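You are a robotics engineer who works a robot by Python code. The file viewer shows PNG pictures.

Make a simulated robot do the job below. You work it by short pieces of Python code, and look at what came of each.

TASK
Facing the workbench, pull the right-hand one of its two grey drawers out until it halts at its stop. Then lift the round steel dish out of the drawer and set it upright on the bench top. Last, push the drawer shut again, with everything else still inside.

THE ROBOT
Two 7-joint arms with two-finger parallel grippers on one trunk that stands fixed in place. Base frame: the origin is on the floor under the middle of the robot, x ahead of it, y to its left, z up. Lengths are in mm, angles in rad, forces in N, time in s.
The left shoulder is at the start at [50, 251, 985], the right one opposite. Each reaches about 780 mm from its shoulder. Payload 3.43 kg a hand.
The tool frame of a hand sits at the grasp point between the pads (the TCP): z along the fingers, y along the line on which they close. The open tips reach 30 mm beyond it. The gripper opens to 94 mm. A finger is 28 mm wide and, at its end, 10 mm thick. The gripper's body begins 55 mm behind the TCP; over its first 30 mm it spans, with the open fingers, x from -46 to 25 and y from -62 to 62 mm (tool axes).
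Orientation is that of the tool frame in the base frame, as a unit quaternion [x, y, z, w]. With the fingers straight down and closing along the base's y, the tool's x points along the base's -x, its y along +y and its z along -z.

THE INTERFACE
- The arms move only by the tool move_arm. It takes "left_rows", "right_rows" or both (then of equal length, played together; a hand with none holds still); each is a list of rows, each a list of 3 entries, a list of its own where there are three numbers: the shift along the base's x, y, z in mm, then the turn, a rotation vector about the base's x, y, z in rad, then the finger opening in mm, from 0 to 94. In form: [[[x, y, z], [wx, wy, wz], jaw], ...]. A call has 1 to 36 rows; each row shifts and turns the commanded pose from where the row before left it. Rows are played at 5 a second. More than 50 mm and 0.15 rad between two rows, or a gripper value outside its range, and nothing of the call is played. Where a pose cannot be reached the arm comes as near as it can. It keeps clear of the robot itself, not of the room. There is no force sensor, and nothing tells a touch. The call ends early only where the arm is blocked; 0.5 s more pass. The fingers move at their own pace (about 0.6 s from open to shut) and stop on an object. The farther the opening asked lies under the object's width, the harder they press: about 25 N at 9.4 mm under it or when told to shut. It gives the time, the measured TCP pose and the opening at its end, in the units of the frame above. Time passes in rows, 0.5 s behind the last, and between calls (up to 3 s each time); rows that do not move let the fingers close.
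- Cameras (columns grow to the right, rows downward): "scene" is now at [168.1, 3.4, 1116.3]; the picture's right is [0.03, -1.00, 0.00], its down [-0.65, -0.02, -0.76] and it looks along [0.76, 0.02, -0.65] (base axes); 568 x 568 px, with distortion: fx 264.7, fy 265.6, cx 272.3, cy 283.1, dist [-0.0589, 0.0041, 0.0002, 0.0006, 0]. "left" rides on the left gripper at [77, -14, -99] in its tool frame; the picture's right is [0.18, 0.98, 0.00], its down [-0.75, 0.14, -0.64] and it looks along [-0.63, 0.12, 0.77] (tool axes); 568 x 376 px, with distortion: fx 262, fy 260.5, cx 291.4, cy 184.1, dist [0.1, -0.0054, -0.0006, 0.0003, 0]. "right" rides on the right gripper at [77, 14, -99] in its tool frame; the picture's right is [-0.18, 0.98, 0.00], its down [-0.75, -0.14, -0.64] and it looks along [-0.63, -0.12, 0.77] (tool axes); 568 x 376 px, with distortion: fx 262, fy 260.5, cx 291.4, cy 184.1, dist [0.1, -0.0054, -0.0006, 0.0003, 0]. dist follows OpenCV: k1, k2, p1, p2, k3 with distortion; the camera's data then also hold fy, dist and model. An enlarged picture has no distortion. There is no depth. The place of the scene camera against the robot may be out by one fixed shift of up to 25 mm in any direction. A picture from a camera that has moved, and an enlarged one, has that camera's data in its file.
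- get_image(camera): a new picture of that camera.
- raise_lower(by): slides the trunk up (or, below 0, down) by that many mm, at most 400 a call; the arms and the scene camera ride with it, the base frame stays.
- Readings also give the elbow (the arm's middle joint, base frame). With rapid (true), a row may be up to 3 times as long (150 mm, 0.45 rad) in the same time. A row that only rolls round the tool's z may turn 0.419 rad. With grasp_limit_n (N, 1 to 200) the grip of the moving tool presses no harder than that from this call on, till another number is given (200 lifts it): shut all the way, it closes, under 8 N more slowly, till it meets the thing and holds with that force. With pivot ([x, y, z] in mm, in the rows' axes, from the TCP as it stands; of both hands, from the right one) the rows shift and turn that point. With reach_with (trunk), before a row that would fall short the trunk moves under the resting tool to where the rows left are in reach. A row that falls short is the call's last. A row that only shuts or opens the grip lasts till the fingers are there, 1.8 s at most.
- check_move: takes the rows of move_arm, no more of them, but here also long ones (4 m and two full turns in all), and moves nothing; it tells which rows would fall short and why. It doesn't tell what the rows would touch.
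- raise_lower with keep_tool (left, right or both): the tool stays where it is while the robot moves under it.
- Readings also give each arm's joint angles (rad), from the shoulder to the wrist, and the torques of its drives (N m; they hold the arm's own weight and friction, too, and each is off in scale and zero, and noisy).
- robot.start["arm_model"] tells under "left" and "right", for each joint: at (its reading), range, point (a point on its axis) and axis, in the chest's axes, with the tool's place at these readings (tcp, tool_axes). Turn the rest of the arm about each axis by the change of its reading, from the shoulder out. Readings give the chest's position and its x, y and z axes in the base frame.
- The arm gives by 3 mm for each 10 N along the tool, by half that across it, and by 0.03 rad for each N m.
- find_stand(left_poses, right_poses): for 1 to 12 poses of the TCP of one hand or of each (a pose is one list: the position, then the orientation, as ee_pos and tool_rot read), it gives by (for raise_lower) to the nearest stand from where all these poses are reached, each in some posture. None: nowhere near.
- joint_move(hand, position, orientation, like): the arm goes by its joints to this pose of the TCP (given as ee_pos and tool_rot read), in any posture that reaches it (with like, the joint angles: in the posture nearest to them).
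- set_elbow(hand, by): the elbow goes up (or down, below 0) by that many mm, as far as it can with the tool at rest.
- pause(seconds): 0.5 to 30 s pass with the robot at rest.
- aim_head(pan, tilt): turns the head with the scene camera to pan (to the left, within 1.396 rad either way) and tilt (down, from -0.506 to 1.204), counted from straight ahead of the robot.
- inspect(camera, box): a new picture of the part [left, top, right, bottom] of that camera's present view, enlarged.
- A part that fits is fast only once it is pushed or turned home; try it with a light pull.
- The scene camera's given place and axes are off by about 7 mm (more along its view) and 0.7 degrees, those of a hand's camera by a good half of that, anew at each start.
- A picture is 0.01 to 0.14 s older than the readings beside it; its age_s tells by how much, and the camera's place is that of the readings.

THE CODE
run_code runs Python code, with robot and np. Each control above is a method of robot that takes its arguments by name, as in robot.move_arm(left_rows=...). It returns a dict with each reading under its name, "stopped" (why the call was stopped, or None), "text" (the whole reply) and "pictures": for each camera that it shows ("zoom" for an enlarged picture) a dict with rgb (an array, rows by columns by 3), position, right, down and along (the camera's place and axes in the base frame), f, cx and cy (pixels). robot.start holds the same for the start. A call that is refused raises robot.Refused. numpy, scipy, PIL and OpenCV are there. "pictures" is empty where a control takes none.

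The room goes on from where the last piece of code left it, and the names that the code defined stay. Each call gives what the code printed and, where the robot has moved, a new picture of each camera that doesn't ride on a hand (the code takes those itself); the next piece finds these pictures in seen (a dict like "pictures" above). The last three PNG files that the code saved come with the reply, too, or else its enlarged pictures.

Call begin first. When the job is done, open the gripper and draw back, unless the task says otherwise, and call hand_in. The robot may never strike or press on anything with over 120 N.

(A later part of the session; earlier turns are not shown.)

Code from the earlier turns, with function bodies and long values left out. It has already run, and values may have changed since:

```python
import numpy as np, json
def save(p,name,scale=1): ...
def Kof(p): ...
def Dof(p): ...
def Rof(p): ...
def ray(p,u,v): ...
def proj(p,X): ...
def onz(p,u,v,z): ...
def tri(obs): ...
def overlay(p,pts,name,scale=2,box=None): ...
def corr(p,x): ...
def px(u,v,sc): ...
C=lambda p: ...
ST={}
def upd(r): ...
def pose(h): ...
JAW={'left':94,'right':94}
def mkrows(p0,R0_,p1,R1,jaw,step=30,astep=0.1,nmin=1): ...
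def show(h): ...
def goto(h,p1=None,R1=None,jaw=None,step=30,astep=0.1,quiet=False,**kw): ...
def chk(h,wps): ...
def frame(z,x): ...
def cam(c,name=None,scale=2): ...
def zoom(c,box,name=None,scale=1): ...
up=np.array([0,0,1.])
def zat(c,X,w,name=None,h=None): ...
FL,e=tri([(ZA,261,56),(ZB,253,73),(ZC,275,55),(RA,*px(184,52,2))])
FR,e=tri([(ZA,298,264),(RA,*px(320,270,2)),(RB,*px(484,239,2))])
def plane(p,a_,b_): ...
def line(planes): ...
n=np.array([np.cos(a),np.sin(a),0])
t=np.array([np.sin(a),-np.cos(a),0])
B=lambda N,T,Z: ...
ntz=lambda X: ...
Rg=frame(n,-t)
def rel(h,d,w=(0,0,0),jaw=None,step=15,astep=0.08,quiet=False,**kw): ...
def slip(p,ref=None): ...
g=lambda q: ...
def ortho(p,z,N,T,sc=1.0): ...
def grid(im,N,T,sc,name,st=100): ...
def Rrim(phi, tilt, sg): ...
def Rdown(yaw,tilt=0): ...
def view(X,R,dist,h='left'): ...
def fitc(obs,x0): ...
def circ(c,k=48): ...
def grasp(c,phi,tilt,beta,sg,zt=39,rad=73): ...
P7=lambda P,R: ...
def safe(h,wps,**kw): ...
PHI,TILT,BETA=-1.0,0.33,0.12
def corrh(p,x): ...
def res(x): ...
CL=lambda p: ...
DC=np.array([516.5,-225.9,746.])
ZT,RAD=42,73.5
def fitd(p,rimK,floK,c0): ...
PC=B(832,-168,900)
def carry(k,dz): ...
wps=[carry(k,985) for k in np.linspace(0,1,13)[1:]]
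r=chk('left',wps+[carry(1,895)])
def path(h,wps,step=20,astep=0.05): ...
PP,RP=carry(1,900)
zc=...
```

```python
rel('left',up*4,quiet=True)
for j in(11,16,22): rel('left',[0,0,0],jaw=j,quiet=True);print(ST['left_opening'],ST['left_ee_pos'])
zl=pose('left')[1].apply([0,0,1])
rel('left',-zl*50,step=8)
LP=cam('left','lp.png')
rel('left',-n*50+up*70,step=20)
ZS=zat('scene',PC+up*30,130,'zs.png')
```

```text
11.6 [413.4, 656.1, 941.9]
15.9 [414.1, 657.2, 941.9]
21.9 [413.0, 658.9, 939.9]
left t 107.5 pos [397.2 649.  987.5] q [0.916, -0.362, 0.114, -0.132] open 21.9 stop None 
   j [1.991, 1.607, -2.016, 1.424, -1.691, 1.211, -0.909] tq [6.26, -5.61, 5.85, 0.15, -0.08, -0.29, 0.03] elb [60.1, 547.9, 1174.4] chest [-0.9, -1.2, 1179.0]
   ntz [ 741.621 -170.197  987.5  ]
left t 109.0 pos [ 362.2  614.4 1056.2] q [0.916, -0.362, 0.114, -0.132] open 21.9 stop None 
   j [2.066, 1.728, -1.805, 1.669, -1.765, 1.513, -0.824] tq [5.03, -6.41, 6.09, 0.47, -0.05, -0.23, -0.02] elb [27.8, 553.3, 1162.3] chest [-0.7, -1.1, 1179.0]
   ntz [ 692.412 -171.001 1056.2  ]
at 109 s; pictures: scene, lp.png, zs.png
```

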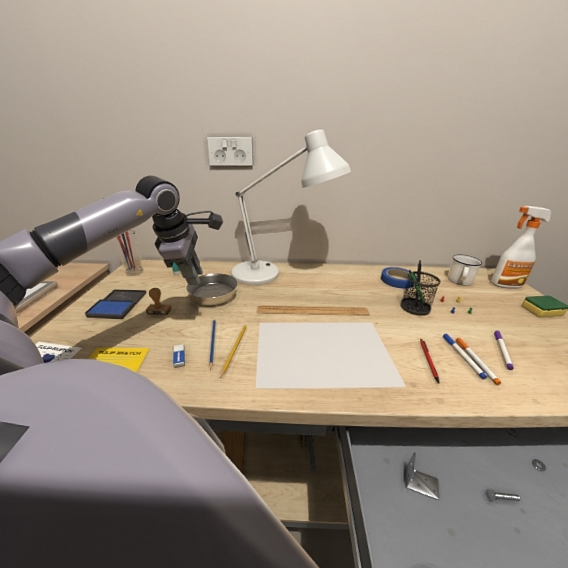

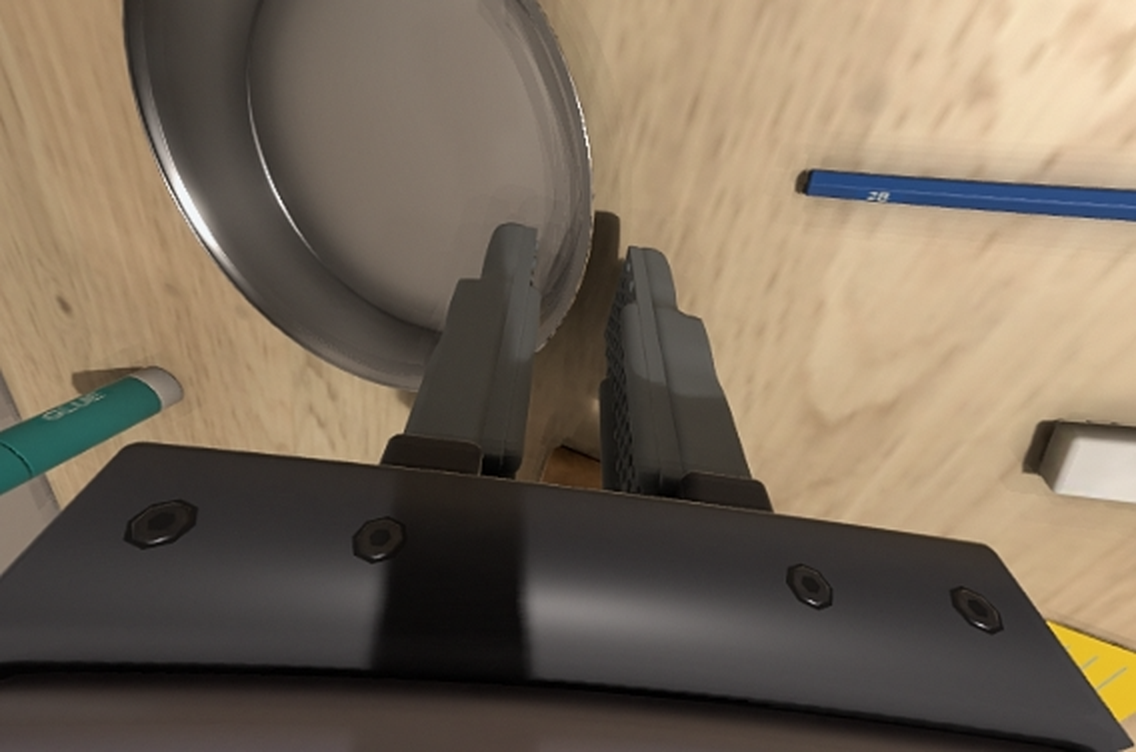

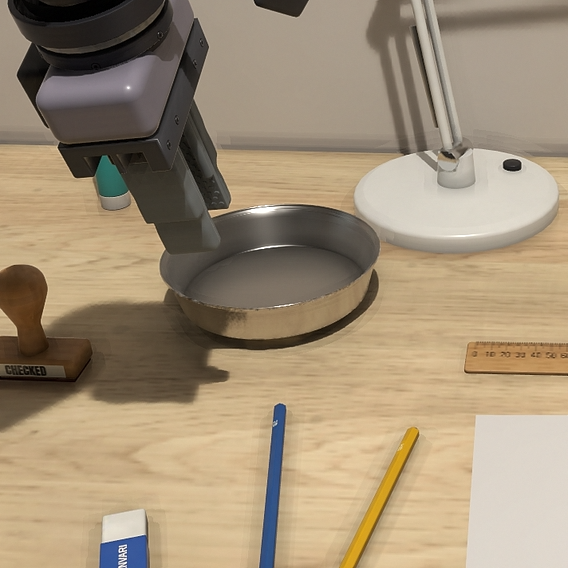

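```python
JAW['left']=94
ok=safe('left',[(np.array([450,400,1200.]),Rdown(1.1,0.1)),(np.array([432,200,1320.]),Rdown(0.0,0.0))],step=35,astep=0.12)
upd(robot.aim_head(pan=-0.1,tilt=0.75))
show('right');print(ntz(pose('right')[0]))
```

```text
every row is in reach
left t 114.4 pos [ 432.5  202.9 1318.8] q [0.004, 1.0, 0.0, 0.001] open 93.6 stop None 
   j [2.461, 0.456, -1.897, 1.18, -0.869, 1.958, -2.417] tq [11.21, -1.18, 3.82, -2.72, -0.08, -0.05, 0.07] elb [227.9, 365.3, 1389.0] chest [-1.0, -1.0, 1178.6]
right t 116.0 pos [ 324.5 -368.5  986.9] q [0.268, 0.654, 0.656, 0.266] open 44.3 stop None 
   j [1.23, 1.838, -2.049, 2.011, -2.58, -0.89, -1.091] tq [1.9, 2.52, 5.2, 1.95, 0.53, -0.94, 0.21] elb [-7.8, -544.6, 1188.6] chest [-0.8, -1.1, 1178.6]
[-36.306 489.668 986.9  ]
at 116 s; pictures: scene
```

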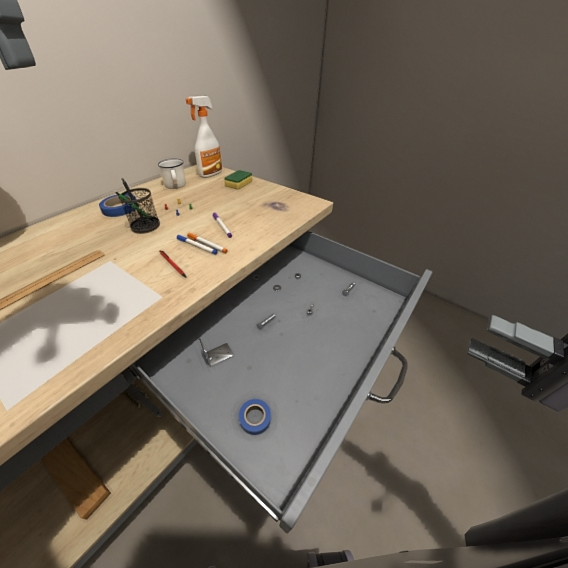

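```python
upd(robot.raise_lower(by=-189));show('right');print(ntz(pose('right')[0]));show('left')
upd(robot.aim_head(pan=-0.1,tilt=0.85))
RG_=cam('right','rg.png')
chk('right',[(B(k,487.5,798),Rg) for k in(0,38,150,300,462)])
```

```text
right t 118.8 pos [ 324.5 -369.5  798.7] q [0.268, 0.654, 0.656, 0.266] open 44.3 stop None 
   j [1.237, 1.838, -2.056, 2.011, -2.583, -0.888, -1.087] tq [2.19, 2.27, 4.66, 1.95, 0.59, -0.94, 0.15] elb [-11.8, -545.8, 1001.6] chest [1.2, -0.6, 990.0]
[-37.021 490.367 798.7  ]
left t 118.8 pos [ 434.   201.4 1130. ] q [0.003, 1.0, 0.0, 0.002] open 93.6 stop None 
   j [2.471, 0.452, -1.918, 1.182, -0.855, 1.948, -2.421] tq [10.96, -0.96, 3.67, -3.12, -0.07, -0.05, 0.05] elb [228.4, 361.5, 1200.6] chest [1.2, -0.6, 990.0]
every row is in reach
at 120 s; pictures: scene, rg.png
```

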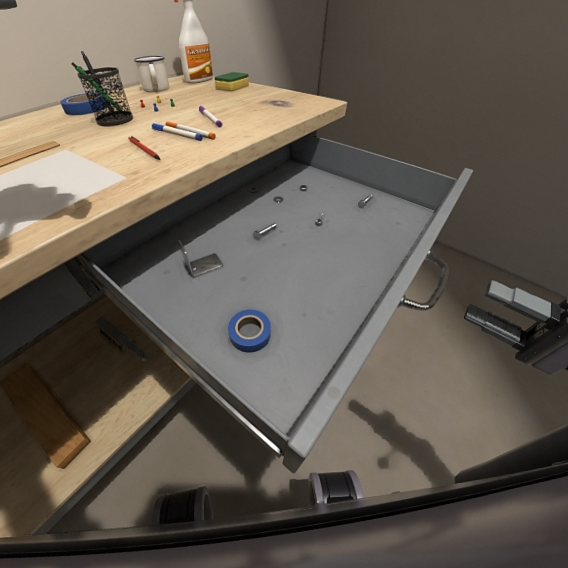

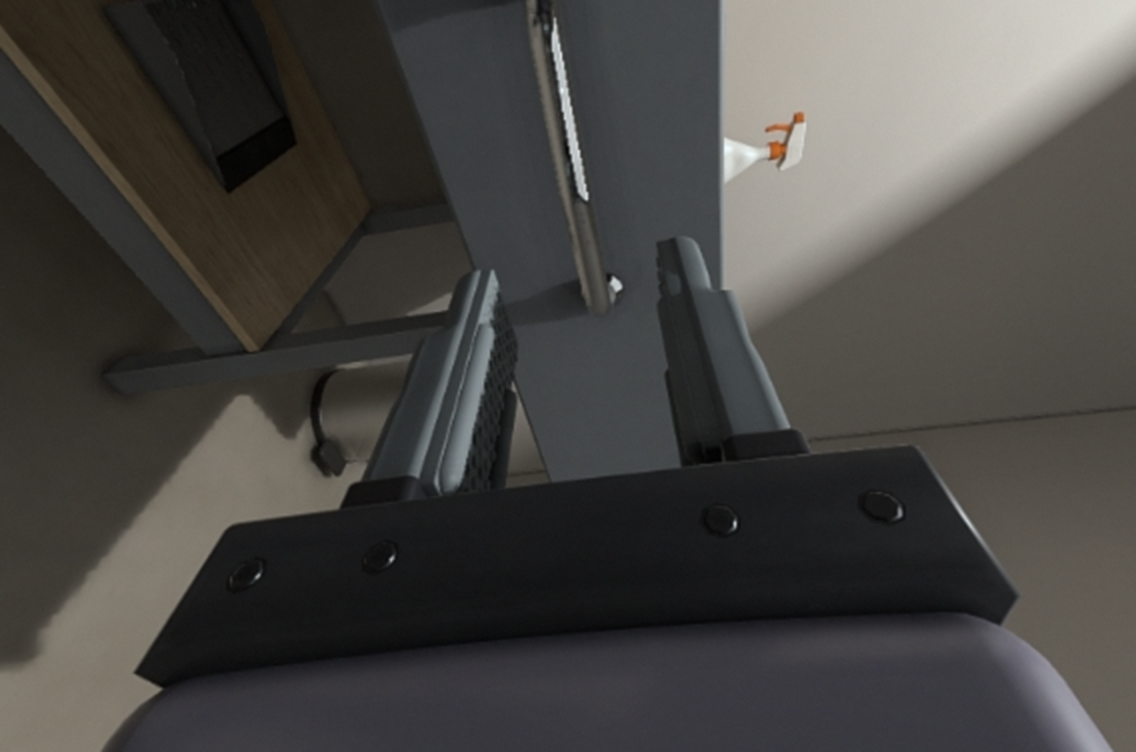

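```python
rel('right',n*76-t*2.5-up*0.5,step=12)
rel('right',[0,0,0],jaw=0)
RH=cam('right','rh.png')
G1=ntz(pose('right')[0]);cmd=0
rel('right',n*20,step=4);cmd+=20
for k in range(2):
    r=rel('right',n*170,step=9);cmd+=170
    lag=cmd-(ntz(pose('right')[0])[0]-G1[0]);print('lag',lag)
    if r['stopped'] or lag>9:break
RI=cam('right','ri.png')
```

```text
right t 121.6 pos [ 374.9 -311.7  796.9] q [0.267, 0.654, 0.656, 0.266] open 44.3 stop None 
   j [1.29, 1.637, -2.056, 2.058, -2.347, -0.707, -1.281] tq [4.21, 1.99, 4.72, 1.82, 0.32, -0.93, 0.19] elb [45.3, -548.5, 979.9] chest [1.2, -0.5, 989.9]
   ntz [ 39.54  485.946 796.9  ]
right t 122.6 pos [ 374.6 -312.   798.8] q [0.266, 0.654, 0.656, 0.267] open 14.6 stop None 
   j [1.288, 1.642, -2.053, 2.061, -2.351, -0.707, -1.278] tq [3.25, 1.82, 3.53, 1.79, 0.0, -0.29, 0.21] elb [45.4, -547.9, 981.6] chest [1.1, -0.4, 990.0]
   ntz [ 39.115 485.942 798.8  ]
right t 124.0 pos [ 386.9 -299.3  798.6] q [0.266, 0.654, 0.656, 0.267] open 14.6 stop None 
   j [1.293, 1.588, -2.044, 2.059, -2.285, -0.675, -1.326] tq [5.44, 0.53, 5.42, 1.06, 0.54, -0.36, 0.17] elb [58.5, -550.2, 978.0] chest [0.8, -0.4, 989.9]
   ntz [ 56.795 485.846 798.6  ]
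right t 128.1 pos [ 507.9 -179.7  798.8] q [0.267, 0.653, 0.656, 0.268] open 14.6 stop None 
   j [1.276, 1.058, -1.874, 1.857, -1.667, -0.499, -1.777] tq [8.93, -1.44, 5.82, 2.59, -0.02, -0.31, 0.09] elb [204.1, -501.8, 938.1] chest [1.0, -0.7, 990.5]
   ntz [226.905 488.64  798.8  ]
lag 2.2104899934456057
right t 132.1 pos [628.7 -57.6 798.9] q [0.266, 0.653, 0.657, 0.268] open 14.6 stop None 
   j [1.302, 0.51, -1.799, 1.309, -1.566, -0.414, -1.71] tq [13.52, -2.23, 5.95, 2.2, -0.11, -0.39, 0.19] elb [307.1, -381.5, 918.5] chest [-0.7, 0.3, 990.6]
   ntz [398.661 489.541 798.9  ]
lag 0.4541599251066373
at 132 s; pictures: scene, rh.png, ri.png
```

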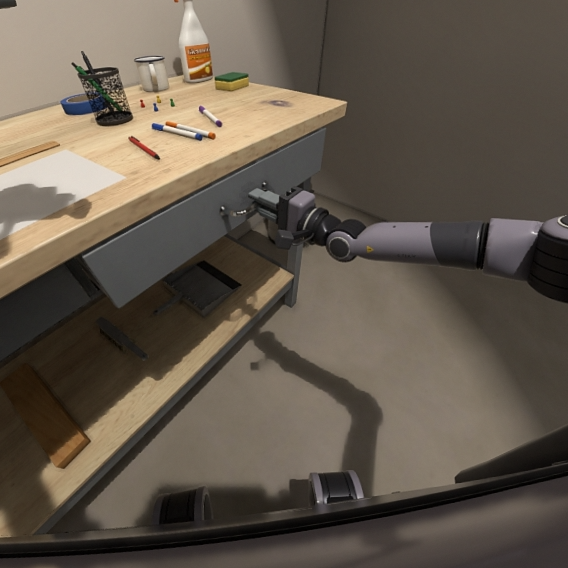

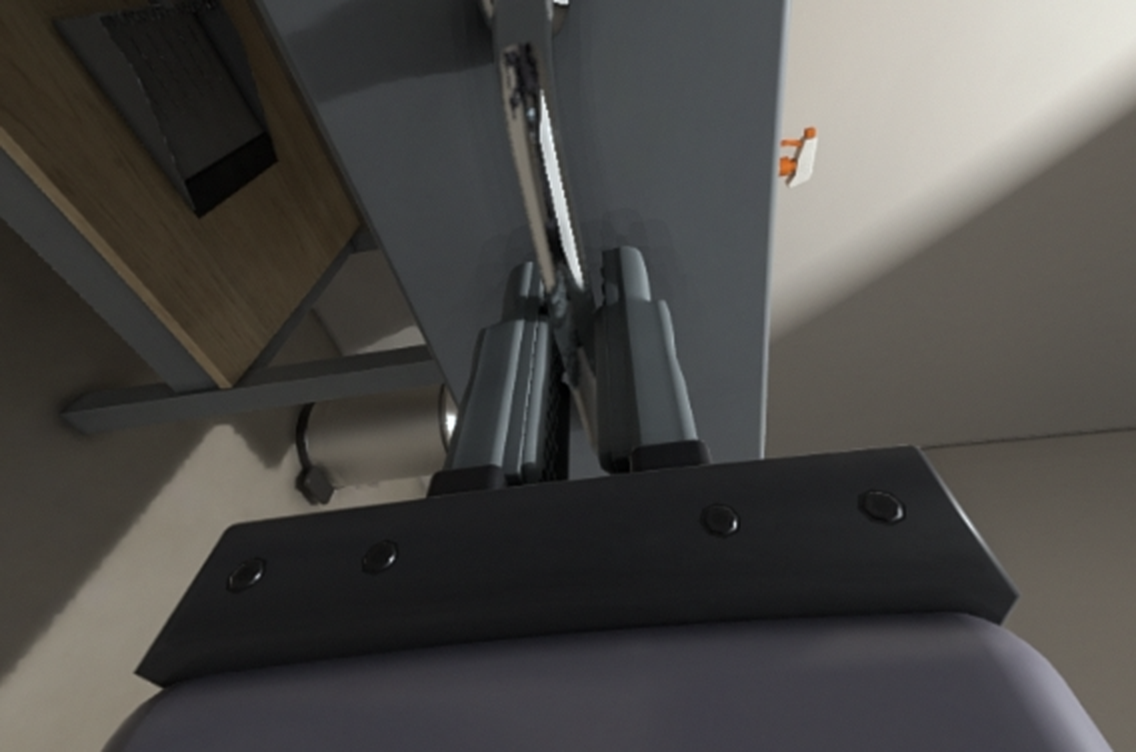

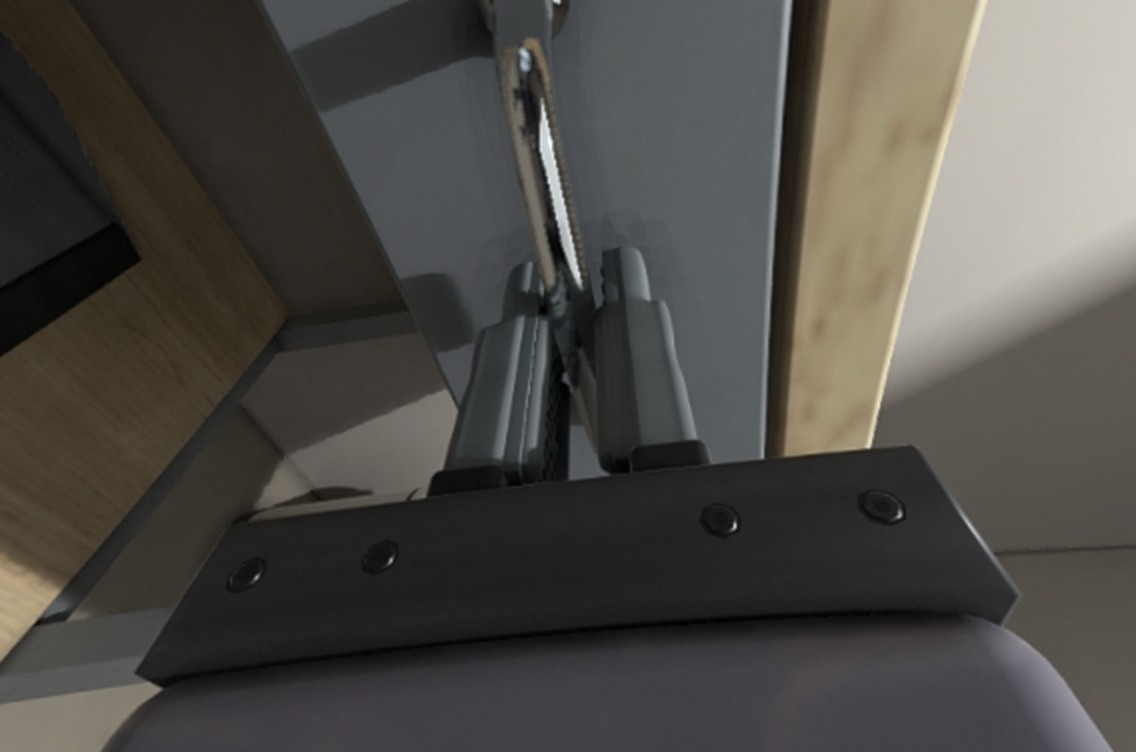

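```python
rel('right',n*44,step=6);cmd+=44
for i in range(7):
    r=rel('right',n*4,step=2,quiet=True);cmd+=4
    q=ntz(pose('right')[0]);lag=cmd-(q[0]-G1[0])
    print(cmd,q,round(lag,1),ST['right_opening'],ST['right_joint torques'],r['stopped'])
    if lag>7 or r['stopped']:break
RJ=cam('right','rj.png')
```

```text
right t 134.2 pos [660.5 -26.4 799.1] q [0.269, 0.653, 0.655, 0.269] open 14.6 stop None 
   j [1.321, 0.347, -1.827, 1.091, -1.648, -0.414, -1.555] tq [15.51, -3.21, 5.32, 1.84, -0.16, -0.87, 0.15] elb [326.8, -332.6, 911.9] chest [-0.5, 0.3, 990.6]
   ntz [443.202 490.438 799.1  ]
408 [448.363 490.563 799.5  ] -1.2 14.6 [13.71, -2.86, 4.93, 1.85, -0.18, -0.69, 0.13] None
412 [451.559 489.254 799.7  ] -0.4 14.6 [14.63, -3.18, 4.99, 2.73, -0.34, -0.95, 0.21] None
416 [452.462 490.748 798.3  ] 2.7 14.6 [15.59, -3.8, 6.02, 1.79, -0.13, -0.53, 0.24] None
420 [453.028 490.754 798.3  ] 6.1 14.5 [15.83, -6.46, 5.4, 1.57, -0.04, -0.32, 0.26] None
424 [453.169 490.756 798.3  ] 9.9 14.5 [17.15, -8.26, 6.51, 0.99, 0.15, -0.26, 0.2] None
at 137 s; pictures: scene, rj.png
```

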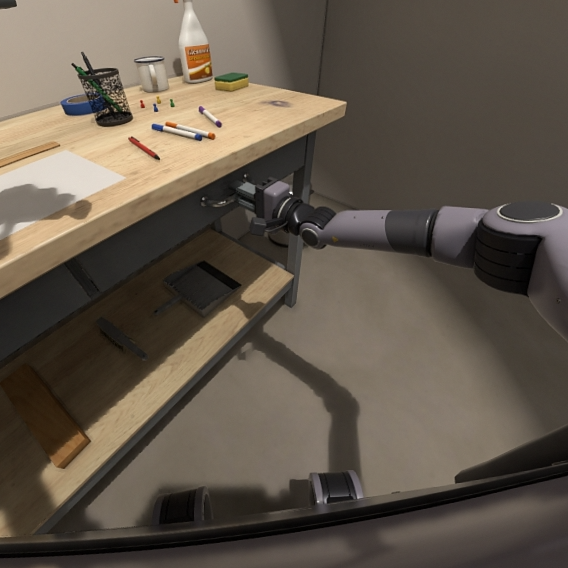

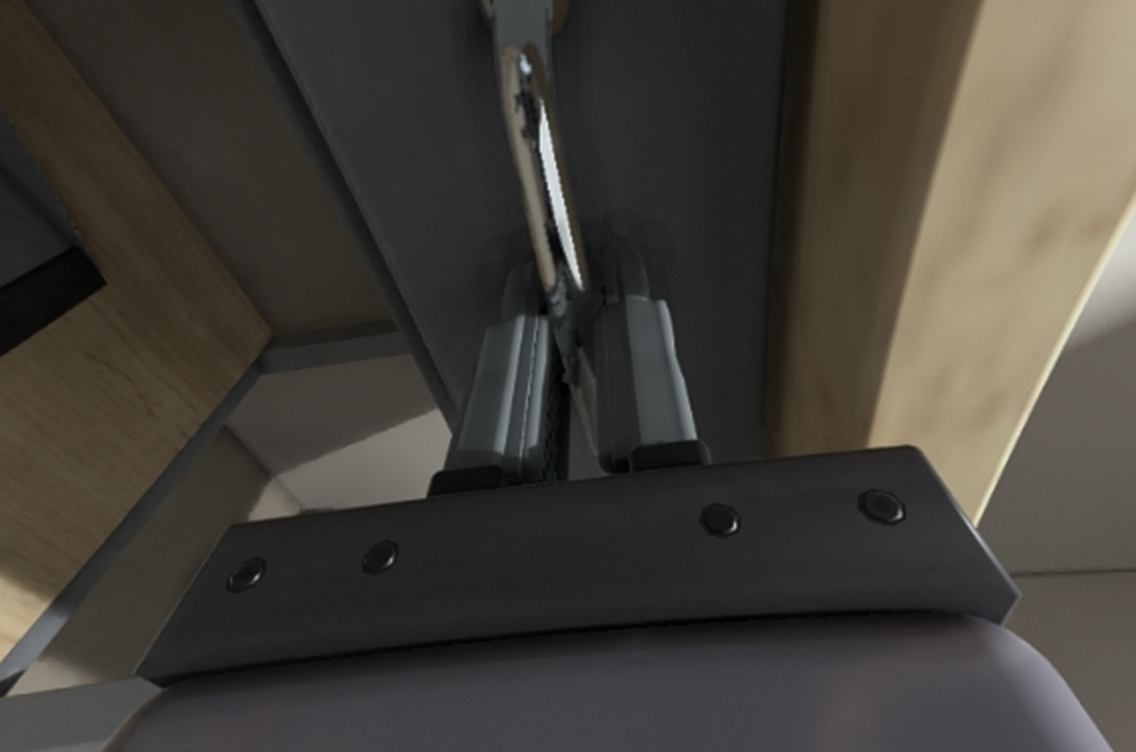

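```python
rel('right',-n*7,step=4,quiet=True);print(ntz(pose('right')[0]))
rel('right',[0,0,0],jaw=44,quiet=True)
rel('right',-n*65,step=12)
RK=cam('right');overlay(RK,[FL,FR],'rk.png')
rel('right',-n*140,step=25)
rel('right',[0,0,0],jaw=94)
upd(robot.aim_head(pan=0.8,tilt=0.45))
SE=cam('scene','se.png')
ZS=zat('scene',PC+up*20,110,'zs.png')
upd(robot.aim_head(pan=0.03,tilt=0.7))
```

```text
[453.028 490.754 798.3  ]
right t 140.3 pos [622.5 -61.3 796.9] q [0.268, 0.653, 0.656, 0.268] open 43.6 stop None 
   j [1.302, 0.532, -1.812, 1.346, -1.531, -0.424, -1.749] tq [15.5, -1.1, 5.94, 1.05, -0.1, -1.02, 0.24] elb [304.2, -387.1, 915.8] chest [-0.3, 0.4, 990.2]
   ntz [391.68  487.699 796.9  ]
right t 141.9 pos [ 526.6 -161.8  797.3] q [0.268, 0.653, 0.656, 0.268] open 43.6 stop None 
   j [1.269, 0.979, -1.845, 1.792, -1.625, -0.48, -1.796] tq [11.6, 0.32, 7.05, 1.47, 0.0, -1.05, 0.27] elb [222.3, -489.4, 932.4] chest [-0.2, 0.4, 990.2]
   ntz [252.777 489.48  797.3  ]
right t 143.2 pos [ 526.6 -161.8  797.4] q [0.268, 0.653, 0.656, 0.268] open 93.5 stop None 
   j [1.269, 0.977, -1.845, 1.791, -1.625, -0.48, -1.796] tq [11.03, 0.47, 6.88, 2.17, -0.03, -0.9, 0.22] elb [222.3, -489.4, 932.4] chest [-0.3, 0.3, 990.2]
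   ntz [252.777 489.48  797.4  ]
at 146 s; pictures: scene, rk.png, se.png, zs.png
```

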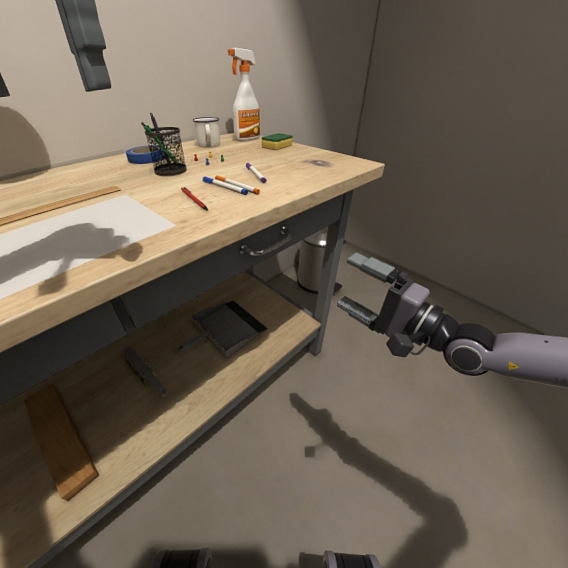

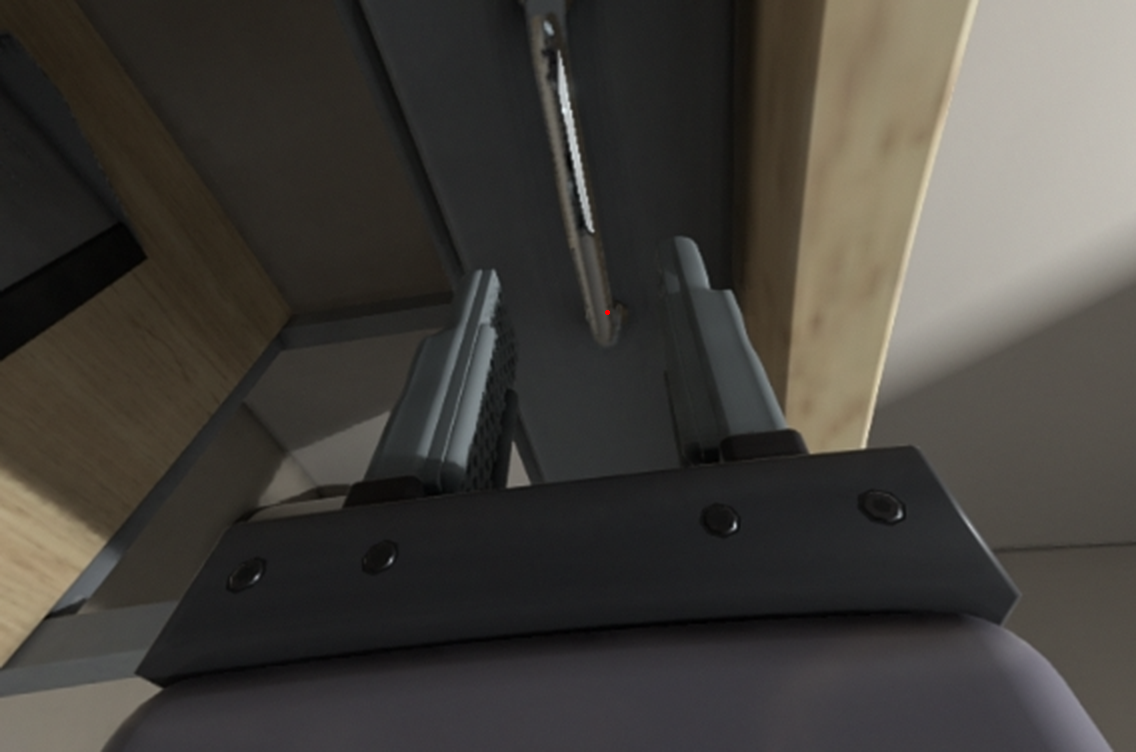

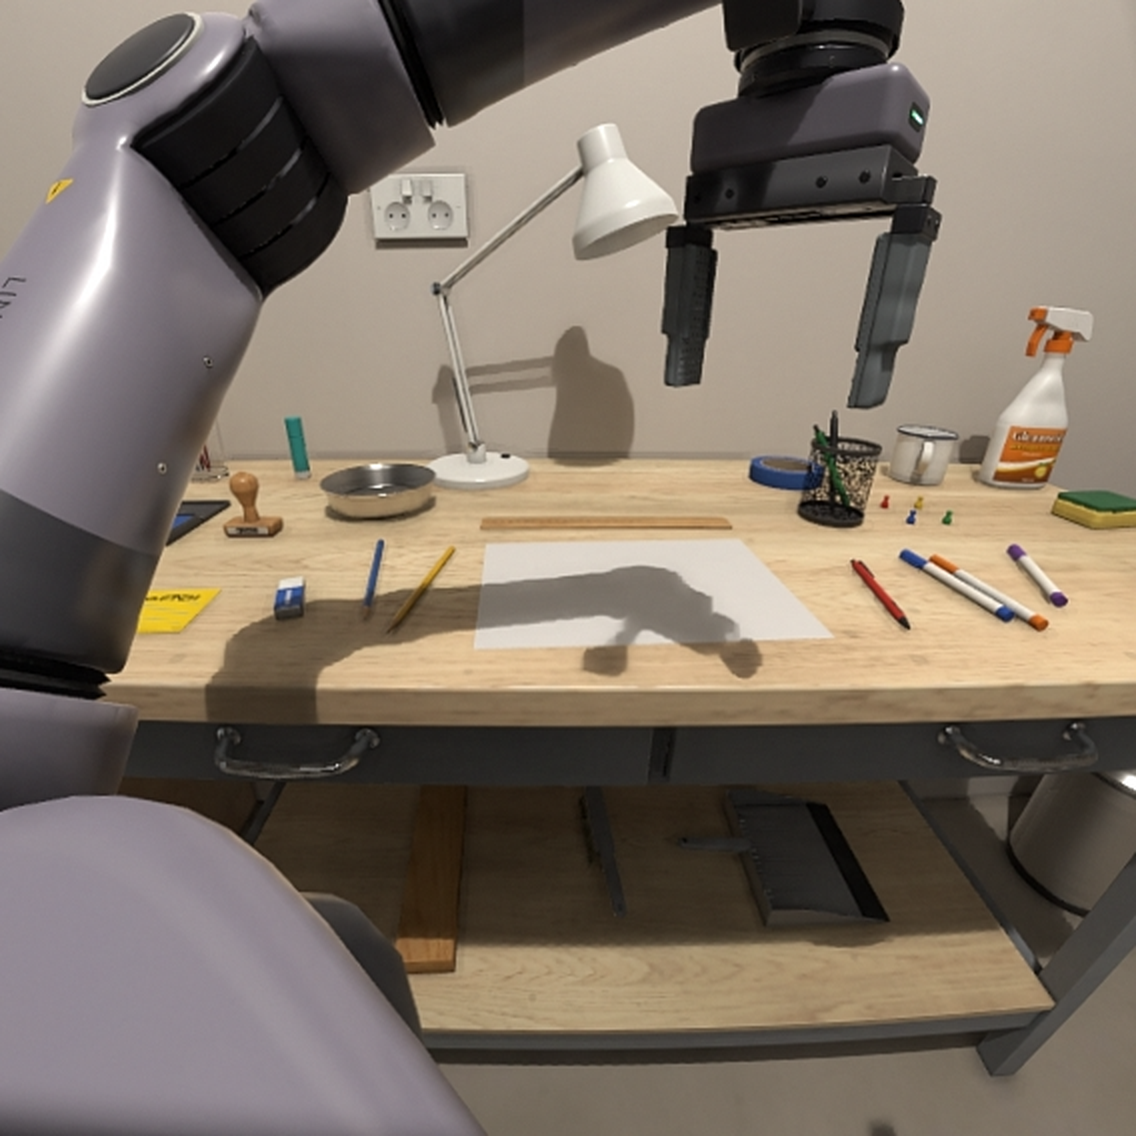

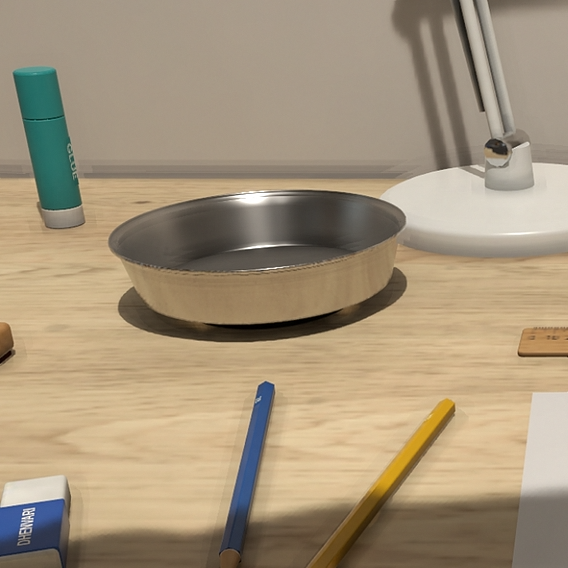

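Request:
hand_in()

```text
Handed in.
```

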